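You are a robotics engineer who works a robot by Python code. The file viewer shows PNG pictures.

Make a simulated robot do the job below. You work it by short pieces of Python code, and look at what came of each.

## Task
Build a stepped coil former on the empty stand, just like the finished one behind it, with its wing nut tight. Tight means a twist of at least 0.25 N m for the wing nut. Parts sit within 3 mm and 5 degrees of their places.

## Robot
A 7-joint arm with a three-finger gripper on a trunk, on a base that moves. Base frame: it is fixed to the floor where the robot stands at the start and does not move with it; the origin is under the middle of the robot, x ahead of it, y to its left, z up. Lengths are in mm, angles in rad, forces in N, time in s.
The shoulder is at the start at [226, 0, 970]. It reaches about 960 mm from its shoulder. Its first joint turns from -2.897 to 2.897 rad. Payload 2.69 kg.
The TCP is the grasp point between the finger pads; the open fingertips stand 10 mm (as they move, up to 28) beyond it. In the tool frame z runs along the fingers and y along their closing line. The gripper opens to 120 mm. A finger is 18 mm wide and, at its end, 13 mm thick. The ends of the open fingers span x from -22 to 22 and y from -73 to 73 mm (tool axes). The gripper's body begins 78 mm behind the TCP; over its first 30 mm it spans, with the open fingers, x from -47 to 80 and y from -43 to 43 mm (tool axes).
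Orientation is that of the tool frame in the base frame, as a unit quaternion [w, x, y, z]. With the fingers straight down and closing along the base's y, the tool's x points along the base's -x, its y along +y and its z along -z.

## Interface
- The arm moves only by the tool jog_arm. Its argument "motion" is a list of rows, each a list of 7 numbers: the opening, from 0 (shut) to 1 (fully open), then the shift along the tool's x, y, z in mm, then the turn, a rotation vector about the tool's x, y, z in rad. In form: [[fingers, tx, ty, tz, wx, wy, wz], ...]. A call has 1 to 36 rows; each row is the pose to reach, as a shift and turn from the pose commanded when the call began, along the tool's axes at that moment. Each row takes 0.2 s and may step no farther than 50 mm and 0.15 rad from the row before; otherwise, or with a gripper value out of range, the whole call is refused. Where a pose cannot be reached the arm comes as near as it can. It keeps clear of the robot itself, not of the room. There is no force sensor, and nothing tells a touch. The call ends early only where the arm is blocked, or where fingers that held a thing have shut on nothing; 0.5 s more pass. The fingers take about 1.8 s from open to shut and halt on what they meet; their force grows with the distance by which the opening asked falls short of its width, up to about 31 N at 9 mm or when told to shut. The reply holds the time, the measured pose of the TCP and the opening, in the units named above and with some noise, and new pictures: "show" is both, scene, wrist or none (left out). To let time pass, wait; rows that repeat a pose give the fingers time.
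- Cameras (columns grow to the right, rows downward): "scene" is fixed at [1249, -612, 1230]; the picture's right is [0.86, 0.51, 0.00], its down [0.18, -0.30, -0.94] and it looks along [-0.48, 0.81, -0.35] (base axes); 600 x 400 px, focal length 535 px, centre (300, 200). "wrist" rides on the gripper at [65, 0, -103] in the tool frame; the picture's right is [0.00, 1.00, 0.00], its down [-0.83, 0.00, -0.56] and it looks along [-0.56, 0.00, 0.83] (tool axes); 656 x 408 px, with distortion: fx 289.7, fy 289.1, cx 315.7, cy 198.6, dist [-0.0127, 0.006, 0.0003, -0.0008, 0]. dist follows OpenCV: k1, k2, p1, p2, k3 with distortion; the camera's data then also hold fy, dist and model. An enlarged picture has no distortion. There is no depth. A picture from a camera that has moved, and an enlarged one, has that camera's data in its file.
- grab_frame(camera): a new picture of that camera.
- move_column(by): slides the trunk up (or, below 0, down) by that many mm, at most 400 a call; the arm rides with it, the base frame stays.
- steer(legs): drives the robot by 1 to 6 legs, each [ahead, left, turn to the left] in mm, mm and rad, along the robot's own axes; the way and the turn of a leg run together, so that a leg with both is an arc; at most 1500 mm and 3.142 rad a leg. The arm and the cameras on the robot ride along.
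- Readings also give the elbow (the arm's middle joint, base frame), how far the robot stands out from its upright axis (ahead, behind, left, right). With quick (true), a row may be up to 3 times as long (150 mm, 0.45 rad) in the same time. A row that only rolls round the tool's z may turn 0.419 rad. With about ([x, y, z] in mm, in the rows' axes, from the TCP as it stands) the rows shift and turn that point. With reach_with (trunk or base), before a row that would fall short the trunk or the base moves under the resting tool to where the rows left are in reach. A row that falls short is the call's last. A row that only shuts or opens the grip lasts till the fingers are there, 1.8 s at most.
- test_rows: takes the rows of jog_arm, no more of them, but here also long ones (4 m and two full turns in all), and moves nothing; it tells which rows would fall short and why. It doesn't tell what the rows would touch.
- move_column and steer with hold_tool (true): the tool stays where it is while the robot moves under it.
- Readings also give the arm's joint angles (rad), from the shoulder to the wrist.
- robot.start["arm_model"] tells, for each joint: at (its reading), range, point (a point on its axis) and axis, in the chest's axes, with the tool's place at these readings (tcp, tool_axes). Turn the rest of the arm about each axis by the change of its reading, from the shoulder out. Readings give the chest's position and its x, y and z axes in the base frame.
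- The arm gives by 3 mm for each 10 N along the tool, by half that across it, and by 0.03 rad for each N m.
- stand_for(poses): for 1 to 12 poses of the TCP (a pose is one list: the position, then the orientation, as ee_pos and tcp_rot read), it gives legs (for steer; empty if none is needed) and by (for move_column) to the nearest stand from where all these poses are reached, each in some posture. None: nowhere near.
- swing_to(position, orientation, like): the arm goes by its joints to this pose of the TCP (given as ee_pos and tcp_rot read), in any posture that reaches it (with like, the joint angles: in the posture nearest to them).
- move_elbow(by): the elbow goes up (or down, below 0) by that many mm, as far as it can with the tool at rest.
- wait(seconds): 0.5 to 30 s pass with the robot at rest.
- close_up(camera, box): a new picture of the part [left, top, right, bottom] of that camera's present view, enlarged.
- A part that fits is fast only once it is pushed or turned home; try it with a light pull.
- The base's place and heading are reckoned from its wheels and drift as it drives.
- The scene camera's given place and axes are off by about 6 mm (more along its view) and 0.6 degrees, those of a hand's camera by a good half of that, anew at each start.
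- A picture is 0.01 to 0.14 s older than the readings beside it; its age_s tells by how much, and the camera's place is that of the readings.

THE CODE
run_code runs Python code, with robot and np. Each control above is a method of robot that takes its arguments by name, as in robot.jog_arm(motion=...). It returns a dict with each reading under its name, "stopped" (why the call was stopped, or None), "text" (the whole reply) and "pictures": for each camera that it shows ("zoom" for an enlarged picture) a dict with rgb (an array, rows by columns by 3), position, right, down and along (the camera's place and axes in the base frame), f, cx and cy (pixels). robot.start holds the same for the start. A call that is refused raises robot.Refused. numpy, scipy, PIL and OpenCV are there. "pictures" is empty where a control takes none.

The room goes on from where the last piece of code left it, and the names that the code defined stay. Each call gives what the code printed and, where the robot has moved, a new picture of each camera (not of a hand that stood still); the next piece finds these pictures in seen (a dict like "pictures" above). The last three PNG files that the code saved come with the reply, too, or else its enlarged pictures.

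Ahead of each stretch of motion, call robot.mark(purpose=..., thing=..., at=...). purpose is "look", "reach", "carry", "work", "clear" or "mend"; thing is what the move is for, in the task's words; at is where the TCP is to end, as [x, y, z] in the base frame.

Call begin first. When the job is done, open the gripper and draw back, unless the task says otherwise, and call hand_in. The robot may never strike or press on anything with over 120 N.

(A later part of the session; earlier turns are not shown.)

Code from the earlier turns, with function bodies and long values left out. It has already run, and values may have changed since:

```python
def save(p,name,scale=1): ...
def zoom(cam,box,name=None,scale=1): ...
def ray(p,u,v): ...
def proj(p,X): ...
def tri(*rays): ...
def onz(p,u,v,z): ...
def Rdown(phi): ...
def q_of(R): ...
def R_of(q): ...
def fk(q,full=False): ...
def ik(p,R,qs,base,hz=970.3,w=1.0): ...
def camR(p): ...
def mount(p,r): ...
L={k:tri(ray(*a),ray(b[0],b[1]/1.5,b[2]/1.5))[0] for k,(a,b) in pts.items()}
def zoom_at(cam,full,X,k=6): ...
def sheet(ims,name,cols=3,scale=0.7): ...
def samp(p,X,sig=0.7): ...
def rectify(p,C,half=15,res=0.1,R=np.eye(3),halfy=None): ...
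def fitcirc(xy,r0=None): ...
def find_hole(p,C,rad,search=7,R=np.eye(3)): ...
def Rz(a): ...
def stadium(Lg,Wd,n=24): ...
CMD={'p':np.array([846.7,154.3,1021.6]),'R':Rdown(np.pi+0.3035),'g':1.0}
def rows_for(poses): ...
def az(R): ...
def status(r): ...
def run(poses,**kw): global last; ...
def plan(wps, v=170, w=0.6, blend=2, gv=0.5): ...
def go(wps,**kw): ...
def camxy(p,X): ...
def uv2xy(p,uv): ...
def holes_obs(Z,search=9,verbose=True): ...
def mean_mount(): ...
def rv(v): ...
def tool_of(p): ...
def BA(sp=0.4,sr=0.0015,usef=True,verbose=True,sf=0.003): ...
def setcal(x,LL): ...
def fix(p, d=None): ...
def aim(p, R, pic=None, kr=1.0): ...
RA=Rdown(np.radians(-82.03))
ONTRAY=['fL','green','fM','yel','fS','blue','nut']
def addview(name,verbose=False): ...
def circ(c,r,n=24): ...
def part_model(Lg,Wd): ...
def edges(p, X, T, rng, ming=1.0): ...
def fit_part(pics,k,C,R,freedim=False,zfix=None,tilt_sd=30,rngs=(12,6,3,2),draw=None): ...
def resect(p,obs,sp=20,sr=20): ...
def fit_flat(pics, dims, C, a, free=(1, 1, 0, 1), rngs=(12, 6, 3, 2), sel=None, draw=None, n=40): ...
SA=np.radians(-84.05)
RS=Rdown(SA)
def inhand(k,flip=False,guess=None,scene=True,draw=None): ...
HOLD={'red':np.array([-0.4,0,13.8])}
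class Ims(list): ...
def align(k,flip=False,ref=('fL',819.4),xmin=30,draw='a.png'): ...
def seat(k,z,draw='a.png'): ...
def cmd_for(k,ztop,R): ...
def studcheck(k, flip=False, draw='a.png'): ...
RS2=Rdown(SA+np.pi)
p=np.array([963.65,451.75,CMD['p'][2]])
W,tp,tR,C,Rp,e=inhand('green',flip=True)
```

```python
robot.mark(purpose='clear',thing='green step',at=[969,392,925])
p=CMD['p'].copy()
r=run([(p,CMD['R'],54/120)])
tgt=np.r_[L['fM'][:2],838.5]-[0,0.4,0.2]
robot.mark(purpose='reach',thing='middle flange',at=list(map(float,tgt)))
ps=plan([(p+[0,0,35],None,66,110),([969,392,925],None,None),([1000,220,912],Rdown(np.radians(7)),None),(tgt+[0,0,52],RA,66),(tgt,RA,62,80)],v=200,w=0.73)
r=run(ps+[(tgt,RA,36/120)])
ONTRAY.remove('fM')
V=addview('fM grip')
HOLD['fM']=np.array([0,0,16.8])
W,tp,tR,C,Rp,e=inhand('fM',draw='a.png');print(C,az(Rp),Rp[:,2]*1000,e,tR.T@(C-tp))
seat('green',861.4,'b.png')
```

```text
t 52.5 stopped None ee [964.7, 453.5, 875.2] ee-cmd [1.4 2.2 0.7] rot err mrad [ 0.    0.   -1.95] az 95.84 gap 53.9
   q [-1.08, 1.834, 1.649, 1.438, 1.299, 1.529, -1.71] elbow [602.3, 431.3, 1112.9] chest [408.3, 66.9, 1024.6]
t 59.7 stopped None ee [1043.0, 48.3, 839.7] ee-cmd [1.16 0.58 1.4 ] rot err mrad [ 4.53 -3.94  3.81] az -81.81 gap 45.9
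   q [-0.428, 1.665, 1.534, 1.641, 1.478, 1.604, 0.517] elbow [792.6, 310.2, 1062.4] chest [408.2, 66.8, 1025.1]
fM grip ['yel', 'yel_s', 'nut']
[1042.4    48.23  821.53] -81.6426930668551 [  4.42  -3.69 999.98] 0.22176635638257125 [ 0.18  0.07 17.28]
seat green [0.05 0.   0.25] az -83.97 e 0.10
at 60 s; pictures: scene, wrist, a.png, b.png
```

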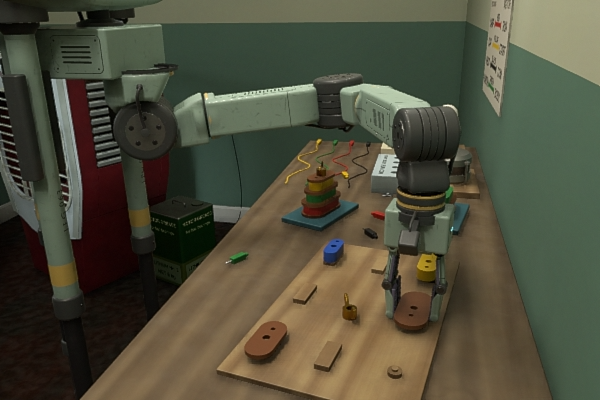

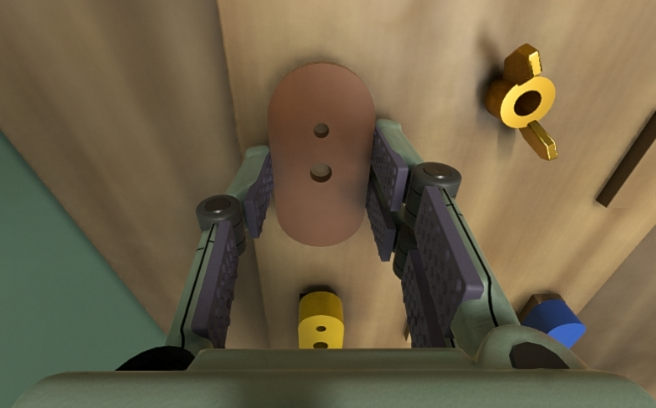

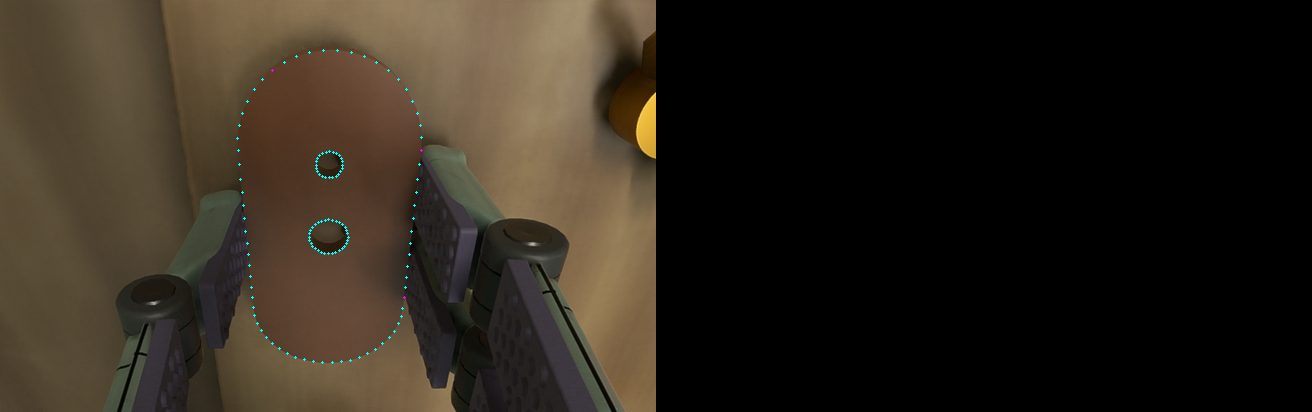

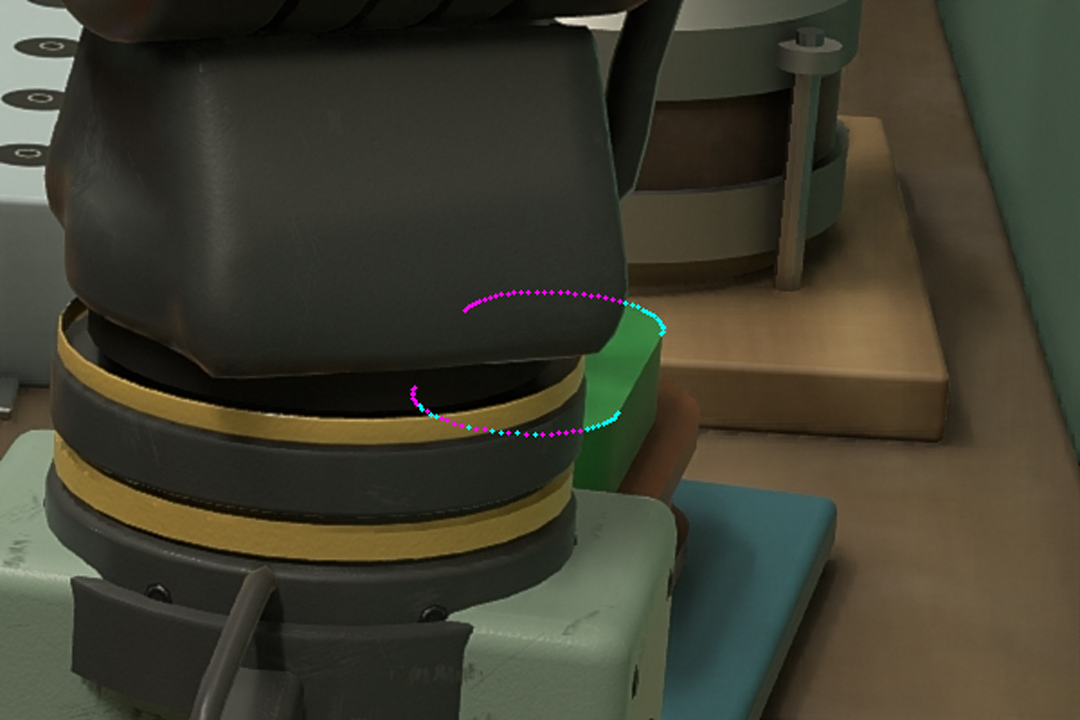

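```python
NUT_fM=(zoom('wrist',[440,30,600,170]),V)
HOLD['fM']=np.array([0.15,0.07,17.3]);BIAS=np.array([-0.1,1.6,-0.2])
robot.mark(purpose='carry',thing='middle flange onto the stand',at=list(map(float,cmd_for('fM',867.4,RS))))
p=cmd_for('fM',907.5+6+2.5,RS);c=CMD['p']
r=go([(c+[0,0,45],None,None,90),(p+[12,-75,16],RS,None),(p+[0,0,12],RS,None,130),(p,RS,None,35)],v=190)
off=align('fM',ref=('fL',843.4),xmin=36)
zh=fix(zoom('wrist',[266,122,376,191],'b.png',1.5))
```

```text
t 63.9 stopped None ee [965.0, 449.9, 934.7] ee-cmd [0.99 0.52 1.2 ] rot err mrad [-0.15  2.83  0.87] az -84.00 gap 45.9
   q [-1.059, 1.763, 1.417, 1.386, 1.407, 1.756, 1.412] elbow [612.4, 434.9, 1100.0] chest [408.7, 66.8, 1024.6]
part [964.28 449.35 916.67] az -83.81 tilt [0.46 4.82] e 0.20 in tool [ 0.19  0.09 17.24] tool-cmd [0.35 0.26 0.41]
wrist: stand [963.81 449.23 843.4 ] e 0.25 part-stud [0.47 0.1 ]
scene: part-stud [-1.15  3.36] az -81.42 e 0.20 lateral scene -0.24 wrist 0.48 top z 917.68
at 64 s; pictures: scene, wrist, a.png, b.png
```

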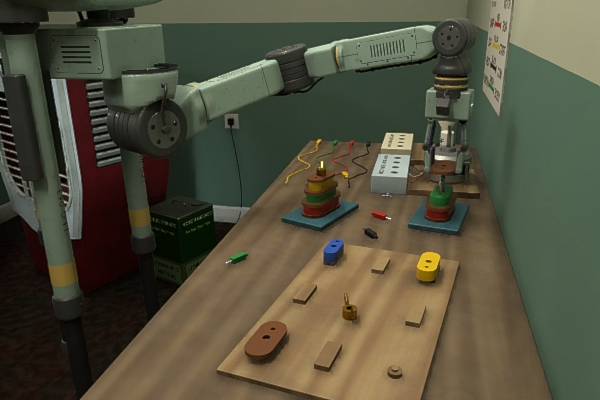

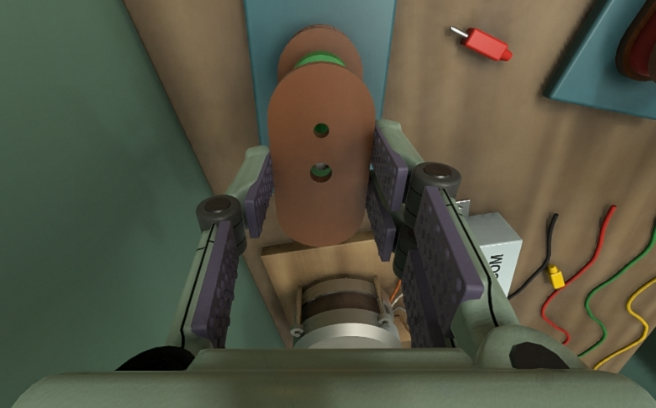

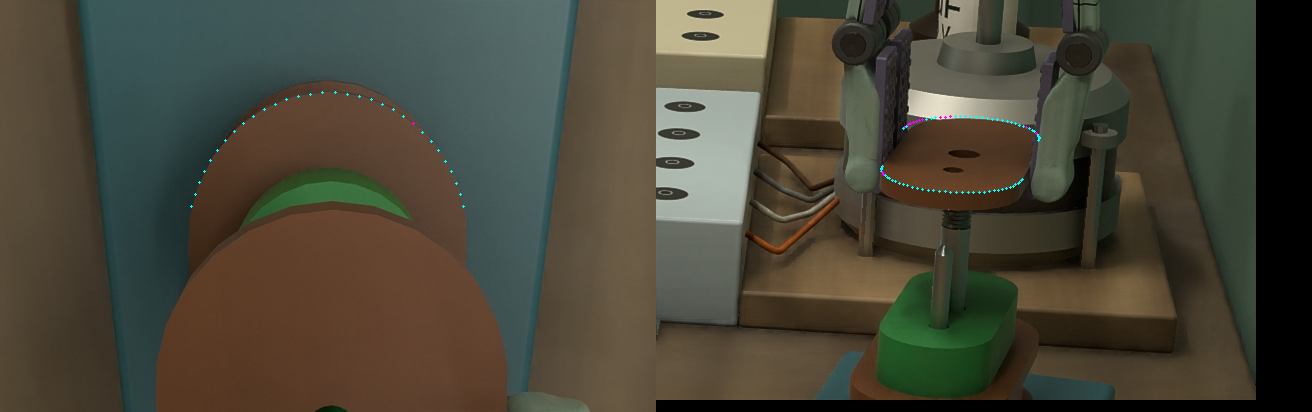

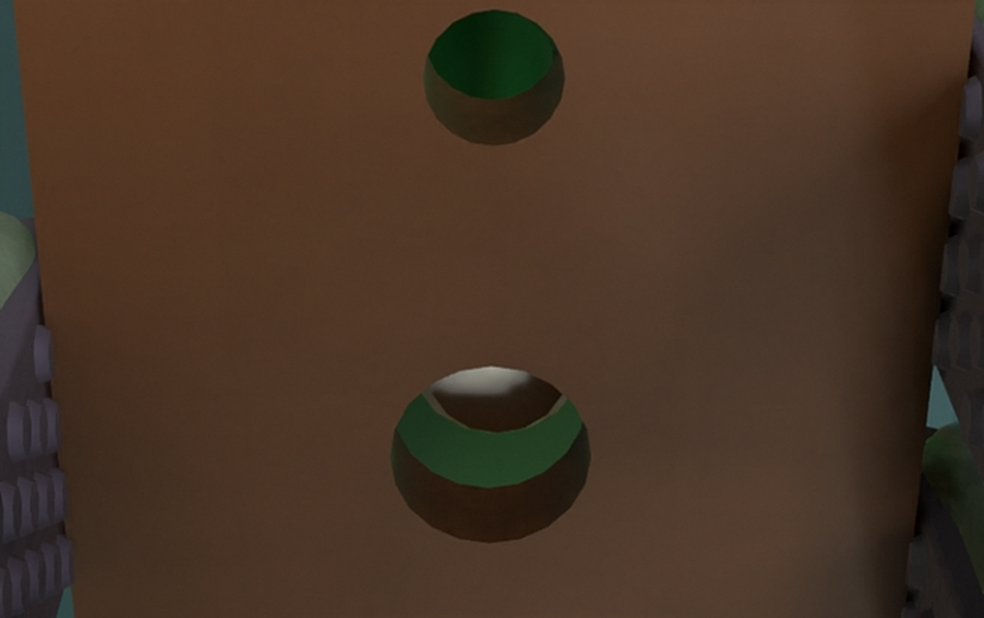

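```python
z=CMD['p'][2]
r=go([([963.75,449.5,z-2],None,None,12),([963.8,449.7,z-7],None,None,18),([964.0,450.0,916],None,None,28),([964.0,450.0,910.5],None,None,20)],blend=1)
off=studcheck('fM')
```

```text
t 65.6 stopped None ee [963.6, 450.1, 915.4] ee-cmd [-0.4  0.1  4.9] rot err mrad [-1.49  1.34  0.87] az -84.00 gap 45.9
   q [-1.066, 1.735, 1.438, 1.407, 1.428, 1.728, 1.407] elbow [610.8, 436.5, 1090.7] chest [408.3, 66.6, 1024.9]
part [965.32 451.82 896.34] az -83.61 tilt [-2.31  1.92] e 0.21 in tool [ 0.21  0.12 17.17] tool-cmd [1.41 2.06 3.01]
stud r 3.97 fr 1.00 part-stud [0.48 0.54] top z 897.65 lateral scene 0.88 wrist 0.60 az scene -84.18
at 66 s; pictures: scene, wrist, a.png
```

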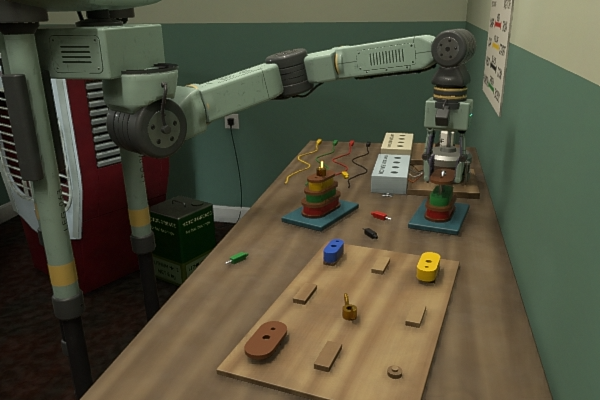

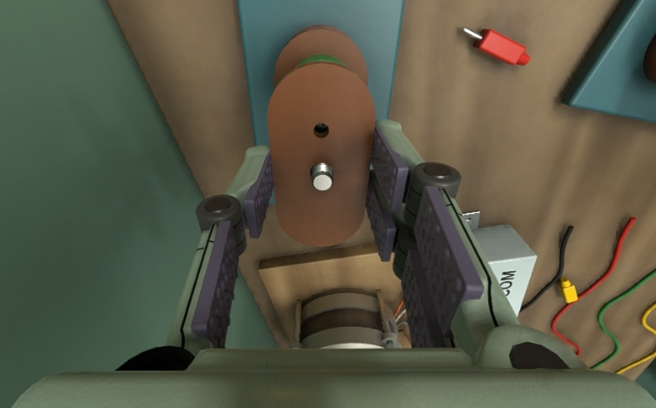

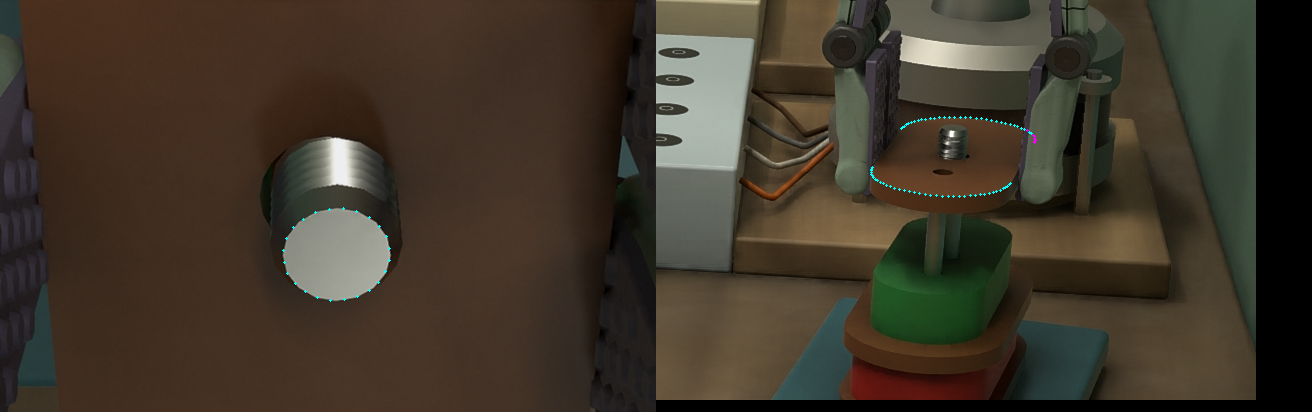

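```python
p=np.array([963.4,449.3,913.6])
r=go([(p,Rdown(SA-0.003),None,20),(p+[0,-0.1,-1],None,None,4),(p+[0,-0.1,-5],None,None,20)],blend=1)
off=studcheck('fM')
```

```text
t 66.9 stopped None ee [965.4, 448.7, 908.4] ee-cmd [ 2.  -0.5 -0.2] rot err mrad [-0.14  2.83  3.87] az -84.00 gap 45.9
   q [-1.068, 1.728, 1.443, 1.417, 1.431, 1.721, 1.401] elbow [606.6, 435.4, 1087.4] chest [408.8, 66.8, 1024.6]
part [964.48 449.75 890.91] az -83.68 tilt [-1.35  3.28] e 0.22 in tool [ 0.21  0.12 17.17] tool-cmd [ 1.2   0.81 -0.52]
stud r 4.01 fr 1.00 part-stud [ 0.37 -0.55] top z 891.12 lateral scene 0.56 wrist 0.22 az scene -84.05
at 67 s; pictures: scene, wrist, a.png
```

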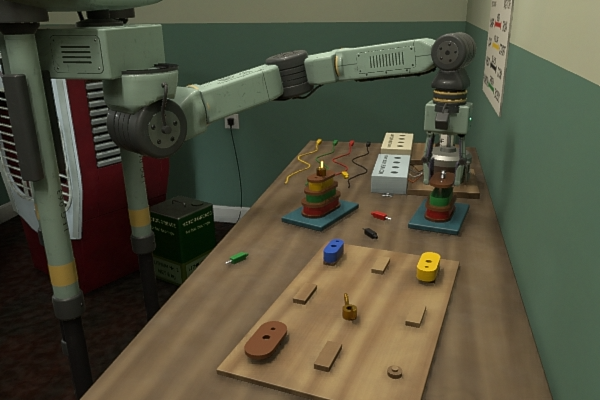

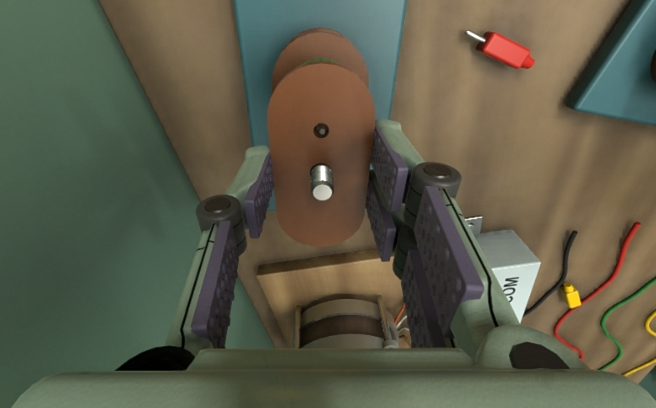

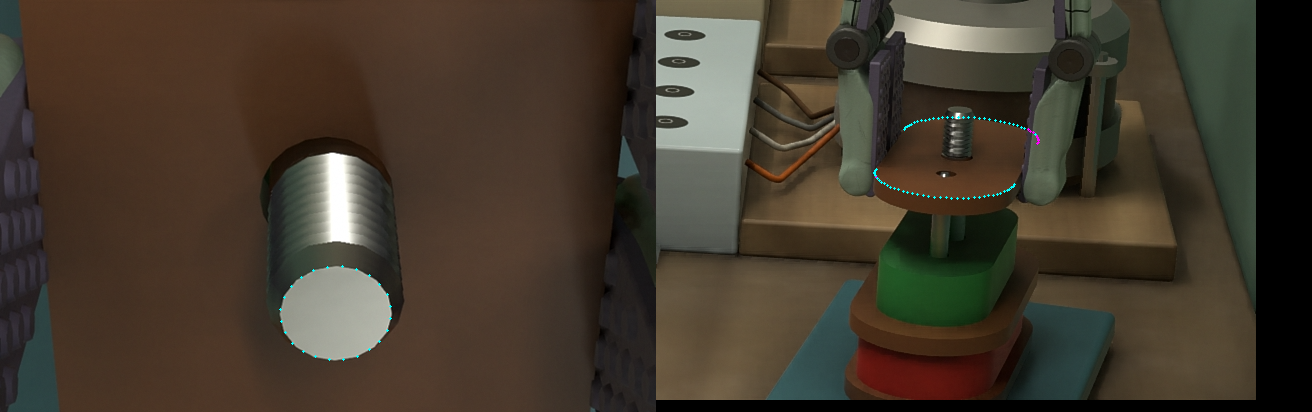

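```python
r=go([([963.2,449.6,889],None,None,45),([963.2,449.6,883.8],None,None,20)],blend=1)
W,tp,tR,C,Rp,e=inhand('fM');print(C,az(Rp),Rp[:,2]*1000,e,tR.T@(C-tp))
seat('fM',867.4)
```

```text
t 68.3 stopped None ee [963.2, 450.2, 885.2] ee-cmd [0.  0.6 1.4] rot err mrad [1.34 1.48 3.87] az -84.00 gap 45.9
   q [-1.077, 1.698, 1.47, 1.438, 1.457, 1.688, 1.396] elbow [605.6, 441.8, 1073.4] chest [408.7, 66.7, 1024.7]
[963.08 450.7  868.05] -83.71999775169995 [  3.63  -0.47 999.99] 0.1463470651570214 [ 0.22  0.08 17.22]
seat fM [-0.75  0.    0.53] az -82.05 e 0.15
at 68 s; pictures: scene, wrist, a.png
```

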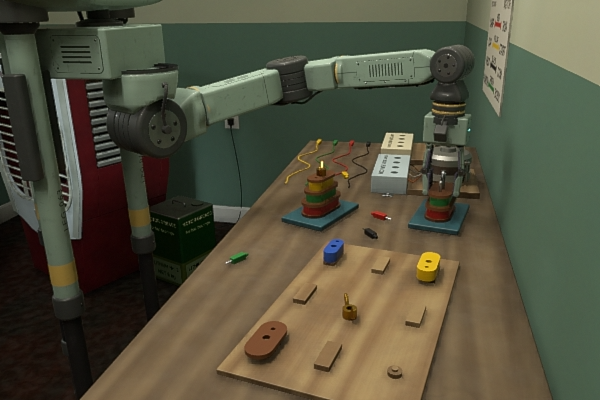

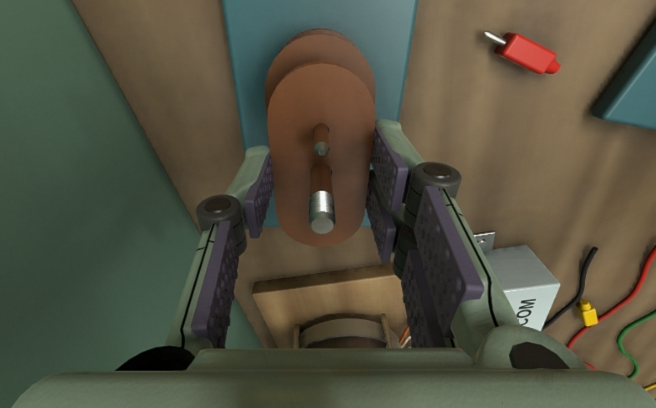

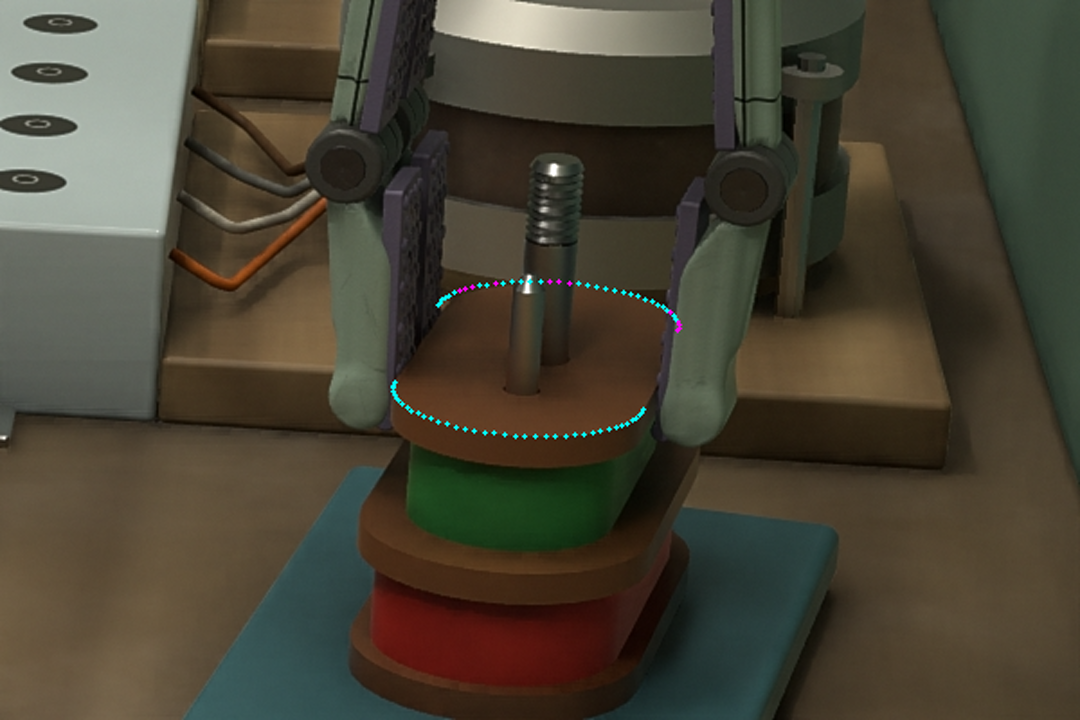

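```python
robot.mark(purpose='clear',thing='middle flange',at=[971,392,915])
p=CMD['p'].copy()
r=run([(p,CMD['R'],60/120)])
tgt=np.r_[L['yel'][:2],847]-[0.3,0.8,0.4]
robot.mark(purpose='reach',thing='yellow step',at=list(map(float,tgt)))
ps=plan([(p+[0,0,25],None,None,100),([971,392,915],None,None),(tgt+[0,0,50],RA,54),(tgt,RA,46,80)],v=200)
r=run(ps+[(tgt,RA,20/120)])
ONTRAY.remove('yel')
V=addview('yel grip')
HOLD['yel']=np.array([0,0,13.8])
W,tp,tR,C,Rp,e=inhand('yel',draw='a.png');print(C,az(Rp),Rp[:,2]*1000,e,tR.T@(C-tp))
```

```text
t 69.1 stopped None ee [963.3, 450.1, 882.4] ee-cmd [ 0.1  0.5 -1.4] rot err mrad [1.34 1.48 3.87] az -84.00 gap 60.1
   q [-1.079, 1.696, 1.47, 1.44, 1.457, 1.688, 1.396] elbow [607.5, 442.4, 1072.2] chest [408.8, 66.8, 1024.6]
t 72.9 stopped None ee [1023.7, 179.8, 847.3] ee-cmd [0.45 1.9  0.7 ] rot err mrad [-1.31 -1.51  2.5 ] az -81.89 gap 30.0
   q [-0.71, 1.702, 1.539, 1.695, 1.433, 1.583, 0.745] elbow [721.9, 382.1, 1069.2] chest [408.8, 66.8, 1024.6]
yel grip ['blue_s']
[1024.03  176.69  834.26] -81.69643596990764 [ -2.54  -2.43 999.99] 0.13306281061992353 [ 2.13  0.13 13.56]
at 73 s; pictures: scene, wrist, a.png
```

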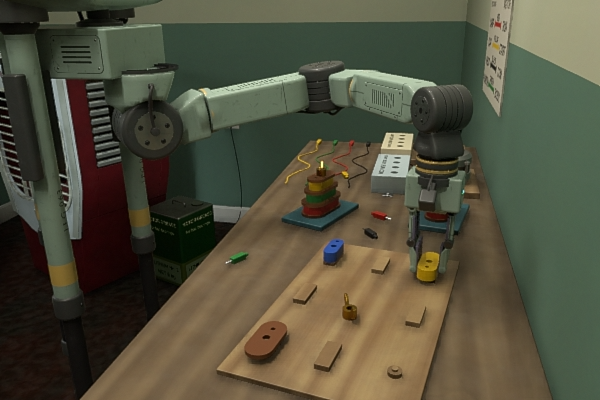

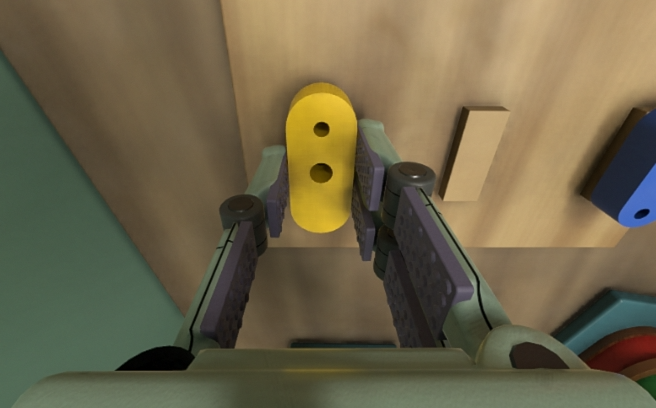

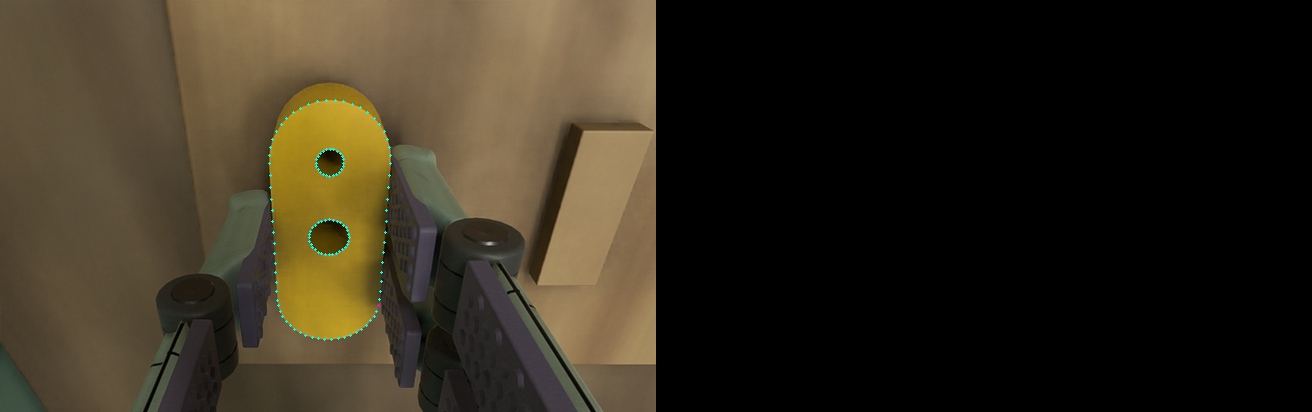

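```python
HOLD['yel']=np.array([2.1,0.13,13.6]);BIAS=np.array([0.4,1.6,0.0])
RSc=Rdown(SA-0.003)
robot.mark(purpose='carry',thing='yellow step onto the stand',at=list(map(float,cmd_for('yel',885.4,RS))))
p=cmd_for('yel',907.5+18+2.8,RS);c=CMD['p']
r=go([(c+[0,0,35],None,None,90),(p+[12,-75,15],RSc,None),(p+[0,0,11],RSc,None,130),(p,RSc,None,35)],v=180)
off=align('yel',ref=('fL',843.4),xmin=32)
```

```text
t 76.2 stopped None ee [964.7, 452.2, 942.1] ee-cmd [1.33 0.88 0.2 ] rot err mrad [2.68 2.97 5.21] az -83.92 gap 30.0
   q [-1.056, 1.773, 1.41, 1.374, 1.401, 1.766, 1.419] elbow [611.2, 432.2, 1101.6] chest [408.7, 66.8, 1024.9]
part [964.97 449.25 928.84] az -83.59 tilt [  1.13 -10.49] e 0.14 in tool [ 2.1   0.12 13.61] tool-cmd [1.51 0.01 0.55]
wrist: stand [964.59 448.91 843.4 ] e 0.36 part-stud [0.37 0.43]
scene: part-stud [-0.02  2.31] az -83.54 e 0.09 lateral scene 0.58 wrist 0.45 top z 929.38
at 76 s; pictures: scene, wrist, a.png
```

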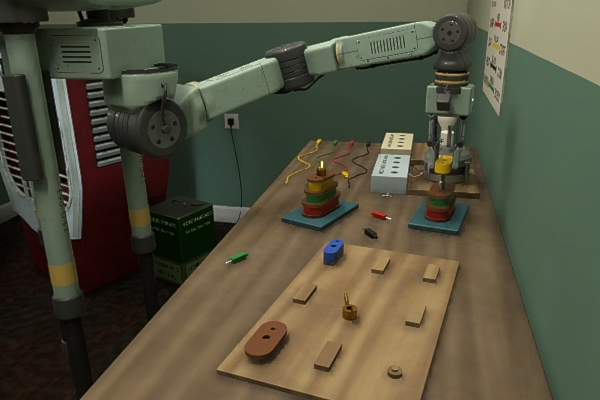

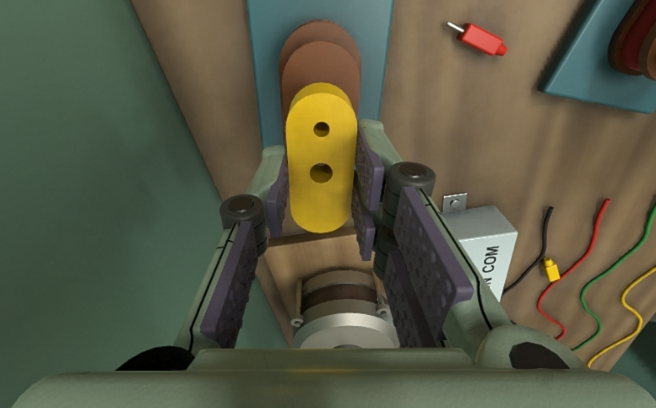

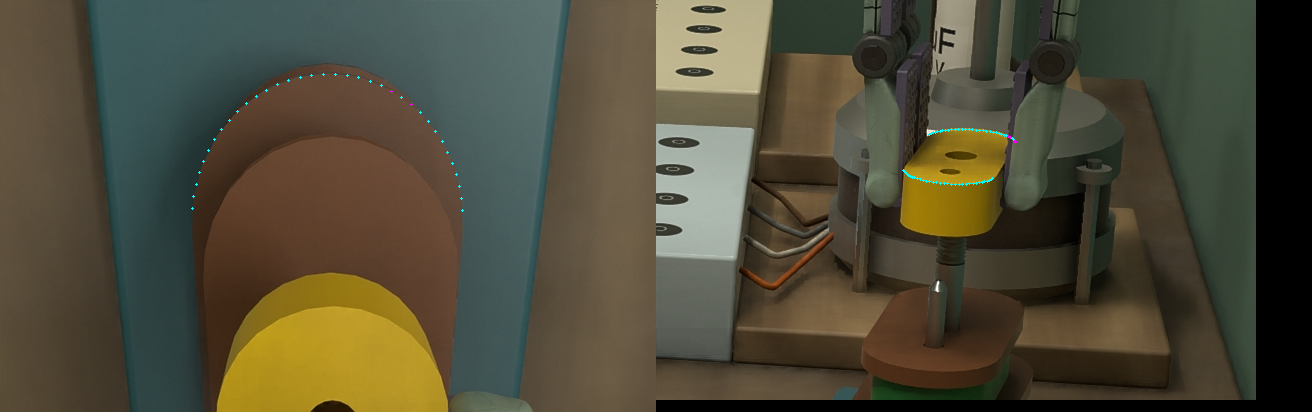

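```python
p=CMD['p']+[-0.35,-0.15,0];RSc=Rdown(SA-0.007)
r=go([(p+[0,0,-2],RSc,None,12),(p+[0,0,-8],None,None,18),(np.r_[p[:2],918.5],None,None,28)],blend=1)
off=studcheck('yel')
```

```text
t 77.9 stopped None ee [963.0, 452.0, 922.6] ee-cmd [-0.02  0.83  4.1 ] rot err mrad [ 1.62 -4.17  0.74] az -84.41 gap 30.0
   q [-1.07, 1.745, 1.428, 1.405, 1.421, 1.735, 1.419] elbow [605.9, 435.8, 1095.8] chest [408.4, 66.4, 1025.1]
part [963.53 449.23 909.89] az -84.22 tilt [-3.1  -7.92] e 0.13 in tool [ 2.1   0.1  13.62] tool-cmd [0.33 0.16 5.  ]
stud r 4.01 fr 0.96 part-stud [-0.72  0.38] top z 909.41 lateral scene -0.66 wrist -0.60 az scene -84.48
at 78 s; pictures: scene, wrist, a.png
```

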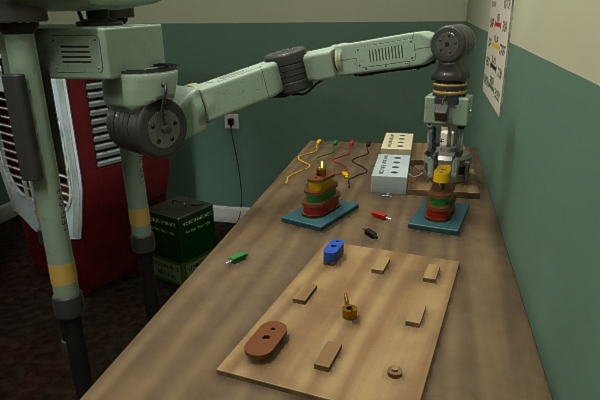

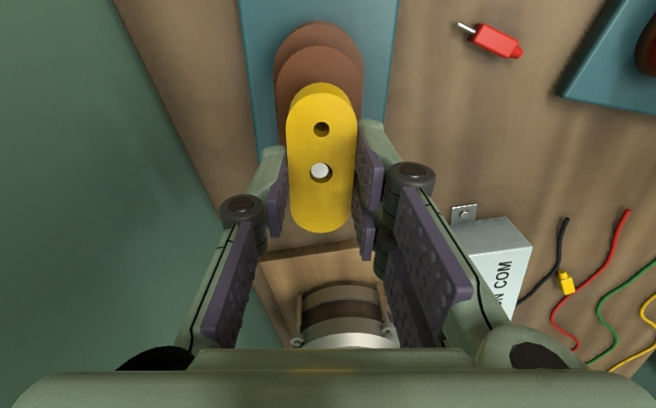

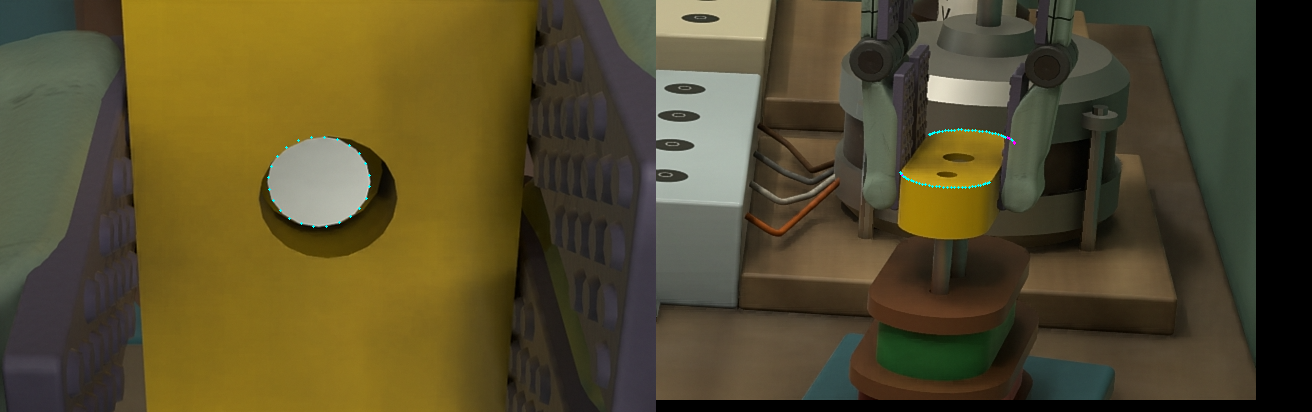

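```python
p=np.r_[CMD['p'][:2]+[0.8,-0.45],921.8]
r=go([(p,Rdown(SA-0.003),None,20),(p+[0.1,-0.1,-1],None,None,4),(p+[0.1,-0.1,-5],None,None,20)],blend=1)
off=studcheck('yel')
```

```text
t 79.4 stopped None ee [963.0, 452.9, 917.7] ee-cmd [-0.92  2.28  0.9 ] rot err mrad [ 4.31 -1.2  -3.26] az -84.41 gap 30.0
   q [-1.068, 1.74, 1.435, 1.408, 1.426, 1.731, 1.414] elbow [607.3, 436.1, 1094.0] chest [408.7, 66.8, 1024.8]
part [963.78 448.02 903.23] az -84.18 tilt [ -1.32 -10.62] e 0.18 in tool [ 2.12  0.12 13.53] tool-cmd [-0.21 -0.53 -0.03]
stud r 3.98 fr 1.00 part-stud [-0.46  0.1 ] top z 903.56 lateral scene -0.74 wrist -0.41 az scene -83.30
at 79 s; pictures: scene, wrist, a.png
```

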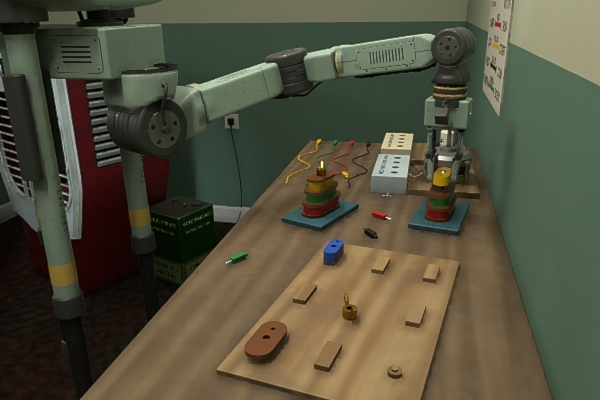

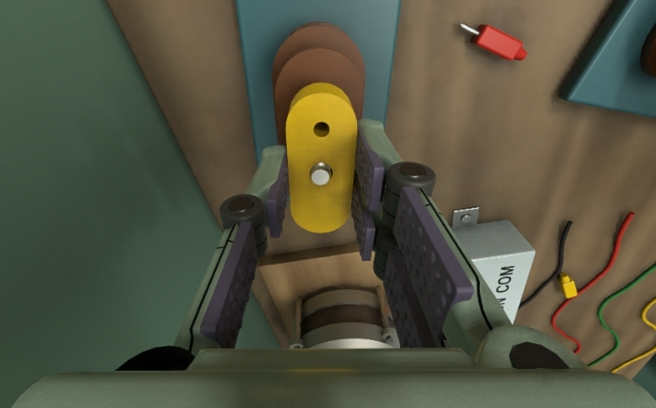

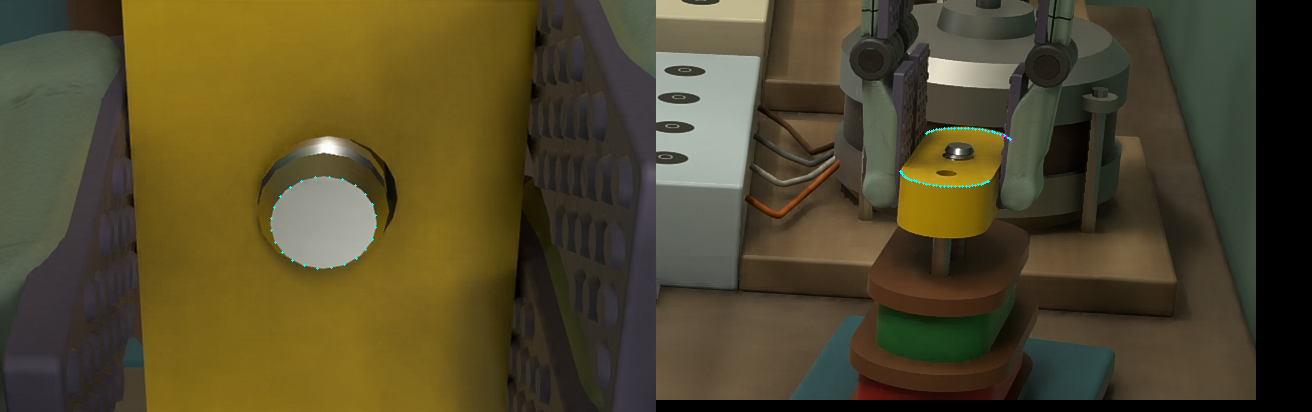

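```python
r=go([([964.1,450.6,903],None,None,40),([964.1,450.6,897.9],None,None,20)],blend=1)
W,tp,tR,C,Rp,e=inhand('yel');print(C,az(Rp),Rp[:,2]*1000,e,tR.T@(C-tp))
seat('yel',885.4)
```

```text
t 80.5 stopped None ee [963.8, 452.6, 900.4] ee-cmd [-0.3  2.   2.5] rot err mrad [ 4.16  1.63 -3.26] az -84.41 gap 30.0
   q [-1.073, 1.717, 1.454, 1.424, 1.443, 1.707, 1.408] elbow [608.5, 440.4, 1081.2] chest [408.7, 66.8, 1024.9]
[963.88 449.14 885.37] -84.05770758084644 [ -2.44  -7.54 999.97] 0.1276375211368322 [ 2.17  0.12 13.45]
seat yel [-0.39  0.    0.  ] az -83.65 e 0.07
at 81 s; pictures: scene, wrist, a.png
```

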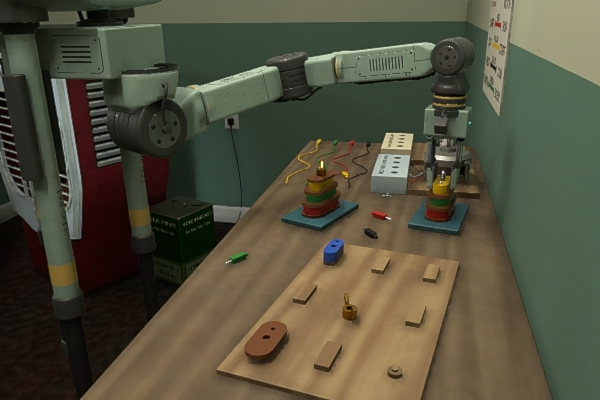

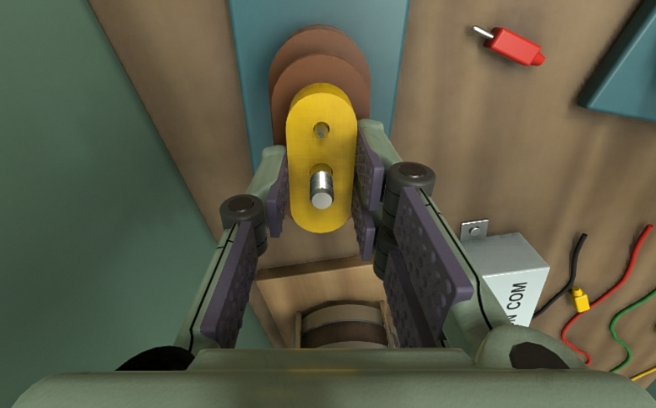

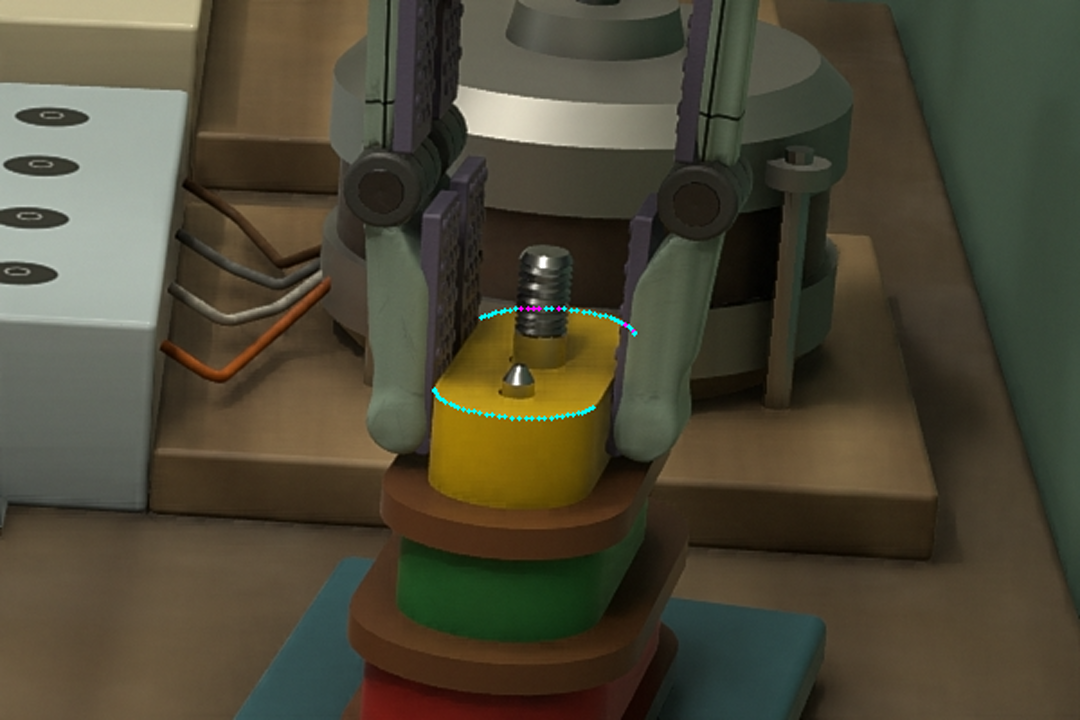

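```python
robot.mark(purpose='clear',thing='yellow step',at=[965,392,930])
p=CMD['p'].copy()
r=run([(p,CMD['R'],46/120)])
tgt=np.r_[L['fS'][:2],838.8]-[0.3,0.0,0.8]
robot.mark(purpose='reach',thing='small top flange',at=list(map(float,tgt)))
ps=plan([(p+[0,0,25],None,58,100),([965,392,930],None,None),(tgt+[0,0,52],RA,60),(tgt,RA,54,80)],v=220)
r=run(ps+[(tgt,RA,28/120)])
ONTRAY.remove('fS')
V=addview('fS grip')
HOLD['fS']=np.array([0,0,17.3])
W,tp,tR,C,Rp,e=inhand('fS',flip=True,draw='a.png');print(C,az(Rp),Rp[:,2]*1000,e,tR.T@(C-tp))
```

```text
t 81.3 stopped None ee [964.1, 452.5, 898.8] ee-cmd [0.  1.9 0.9] rot err mrad [ 1.48 -1.34 -3.26] az -84.41 gap 45.4
   q [-1.072, 1.717, 1.456, 1.421, 1.443, 1.707, 1.41] elbow [608.5, 440.4, 1081.2] chest [408.8, 66.8, 1024.9]
t 86.5 stopped None ee [899.4, -113.7, 838.9] ee-cmd [0.66 1.19 0.9 ] rot err mrad [-5.45 -3.21  0.99] az -81.97 gap 37.8
   q [-0.211, 1.812, 1.597, 1.995, 1.361, 1.447, -0.033] elbow [824.7, 237.7, 1109.8] chest [408.7, 66.8, 1024.6]
fS grip []
[ 899.45 -114.42  821.74] 98.4965040128745 [ -4.17  -5.83 999.97] 0.2151964043274699 [ 0.23  0.11 16.92]
at 87 s; pictures: scene, wrist, a.png
```

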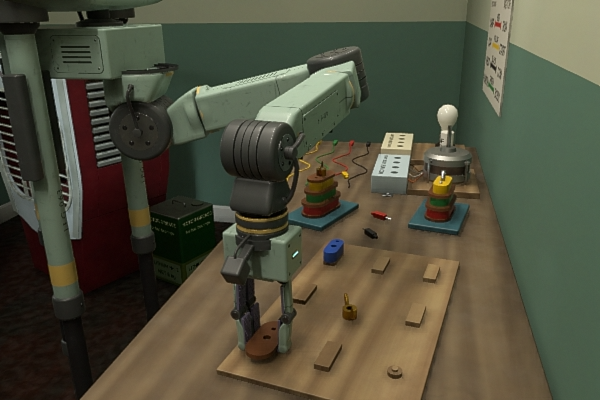

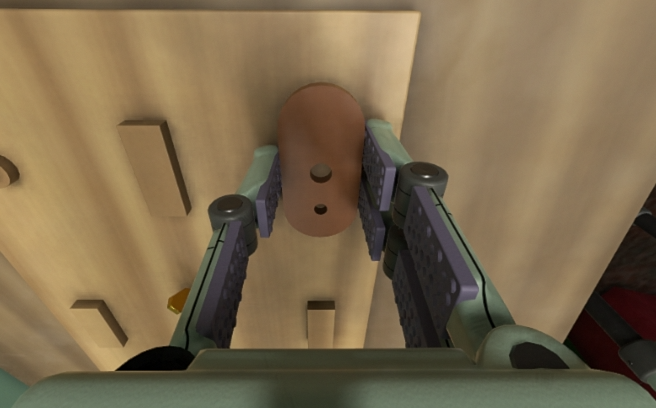

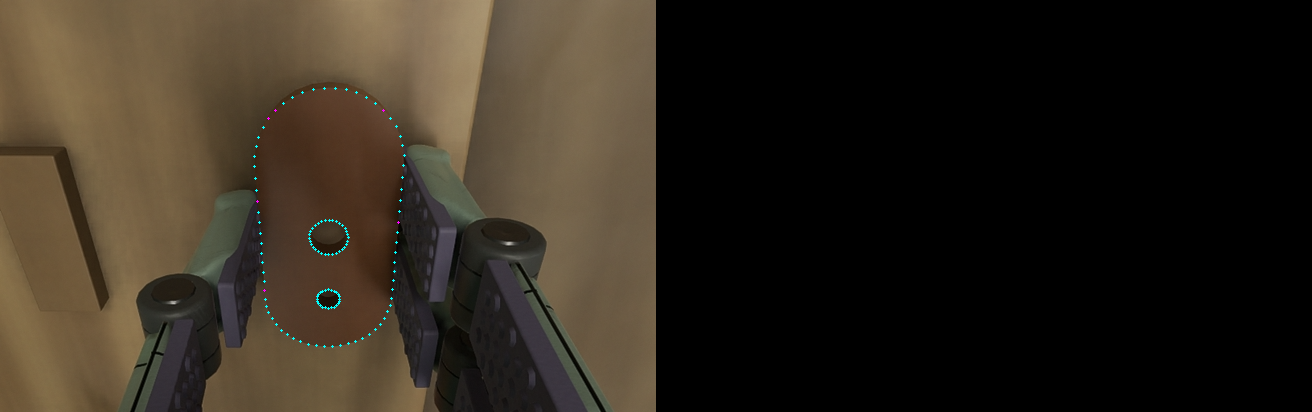

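```python
HOLD['fS']=np.array([0.2,0.1,16.95]);BIAS=np.array([0.3,-0.6,0.5])
RS2c=Rdown(SA+np.pi-0.002)
p=cmd_for('fS',907.5+6+3,RS2);c=CMD['p']
ps=plan([(c+[0,0,40],None,None,90),([932,130,918],Rdown(np.radians(7)),None),(p+[-8,-85,16],RS2c,None),(p+[0,0,12],RS2c,None,130),(p,RS2c,None,35)],v=200,w=0.72)
tr=robot.test_rows(motion=rows_for(ps))['text'];print(len(ps),tr)
if tr.startswith('every'):
    robot.mark(purpose='carry',thing='small top flange onto the stand',at=list(map(float,cmd_for('fS',891.4,RS2))))
    r=run(ps)
    off=align('fS',flip=True,ref=('fL',843.4),xmin=32)
    zh=fix(zoom('wrist',[266,140,376,209],'b.png',1.5))
```

```text
31 every row is in reach
t 93.1 stopped None ee [962.1, 453.4, 934.0] ee-cmd [-1.38  2.19  1.05] rot err mrad [ 4.17  1.63 -2.78] az 95.68 gap 37.8
   q [-1.075, 1.878, 1.557, 1.391, 1.276, 1.641, -1.691] elbow [603.5, 425.1, 1136.4] chest [407.9, 66.5, 1024.5]
part [962.49 453.85 916.04] az -84.10 tilt [3.62 6.5 ] e 0.21 in tool [ 0.21  0.11 16.98] tool-cmd [-1.02  2.33  0.07]
wrist: stand [963.99 451.53 843.4 ] e 0.26 part-stud [-1.5  2.3]
scene: part-stud [-2.18  5.43] az -83.95 e 0.12 lateral scene -0.69 wrist -0.84 top z 916.95
at 93 s; pictures: scene, wrist, a.png, b.png
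```

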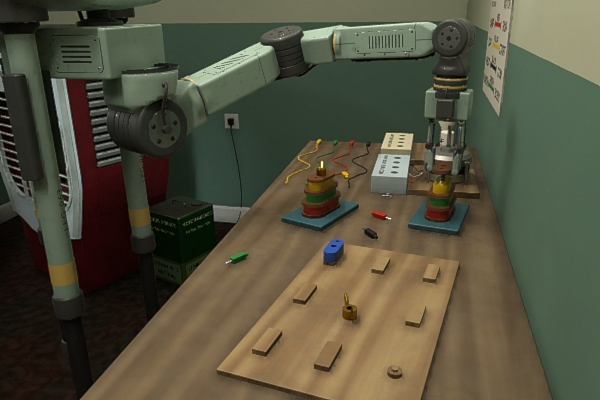

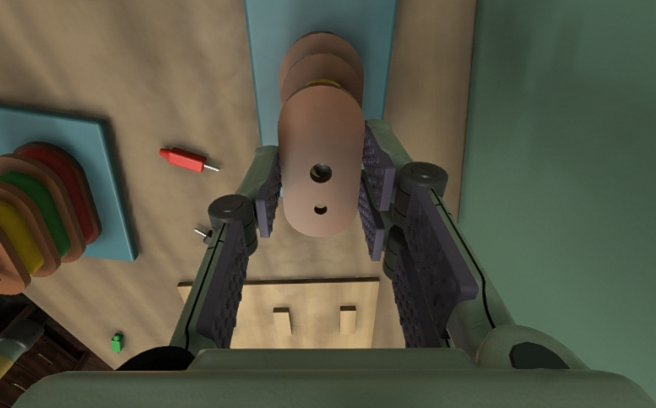

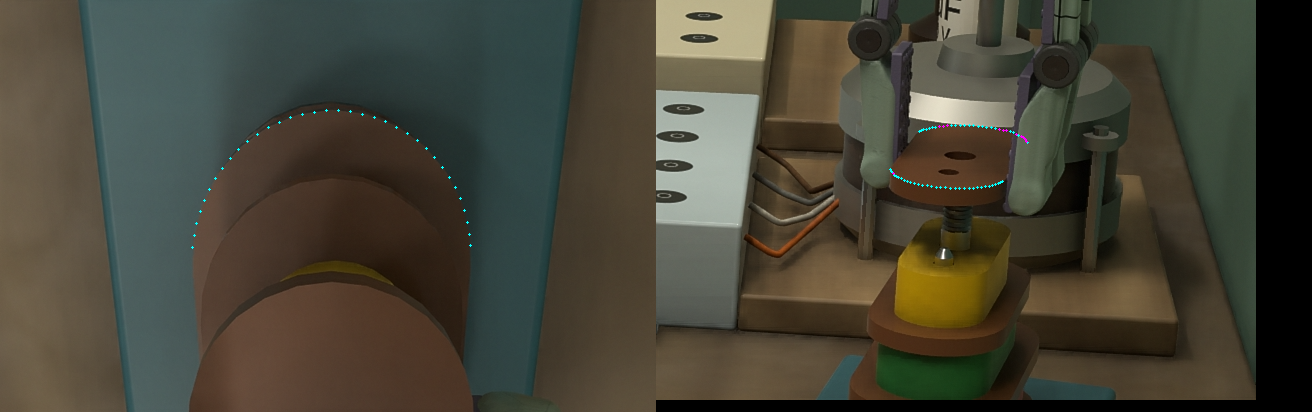

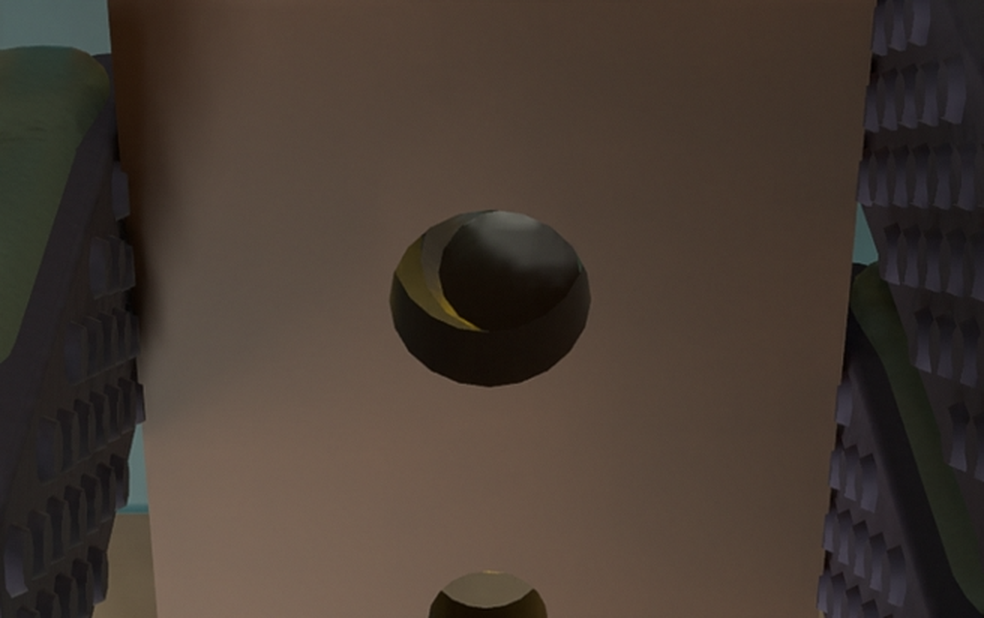

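```python
W,tp,tR,C,Rp,e=inhand('fS',True);print('through hole',C-onz(zh,510/1.5,271/1.5,C[2]-9.4))
r=go([(CMD['p']+[1.3,-2.4,-2.0],None,None,15)],blend=1)
off=align('fS',flip=True,ref=('fL',843.4),xmin=32)
zh=fix(zoom('wrist',[266,140,376,209],'b.png',1.5))
```

```text
through hole [-1.58  3.12  9.4 ]
t 94.0 stopped None ee [965.2, 450.1, 931.4] ee-cmd [0.42 1.29 0.45] rot err mrad [0.   0.   0.05] az 95.84 gap 37.8
   q [-1.072, 1.874, 1.559, 1.395, 1.274, 1.635, -1.703] elbow [603.4, 427.3, 1132.8] chest [407.8, 66.5, 1024.5]
part [964.7  449.41 913.55] az -83.73 tilt [3.99 9.23] e 0.15 in tool [ 0.22  0.11 16.95] tool-cmd [-0.17  0.35 -0.45]
wrist: stand [964.13 450.6  843.4 ] e 0.32 part-stud [ 0.56 -1.21]
scene: part-stud [0.18 2.18] az -84.54 e 0.10 lateral scene 0.74 wrist 0.25 top z 914.51
at 94 s; pictures: scene, wrist, a.png, b.png
```

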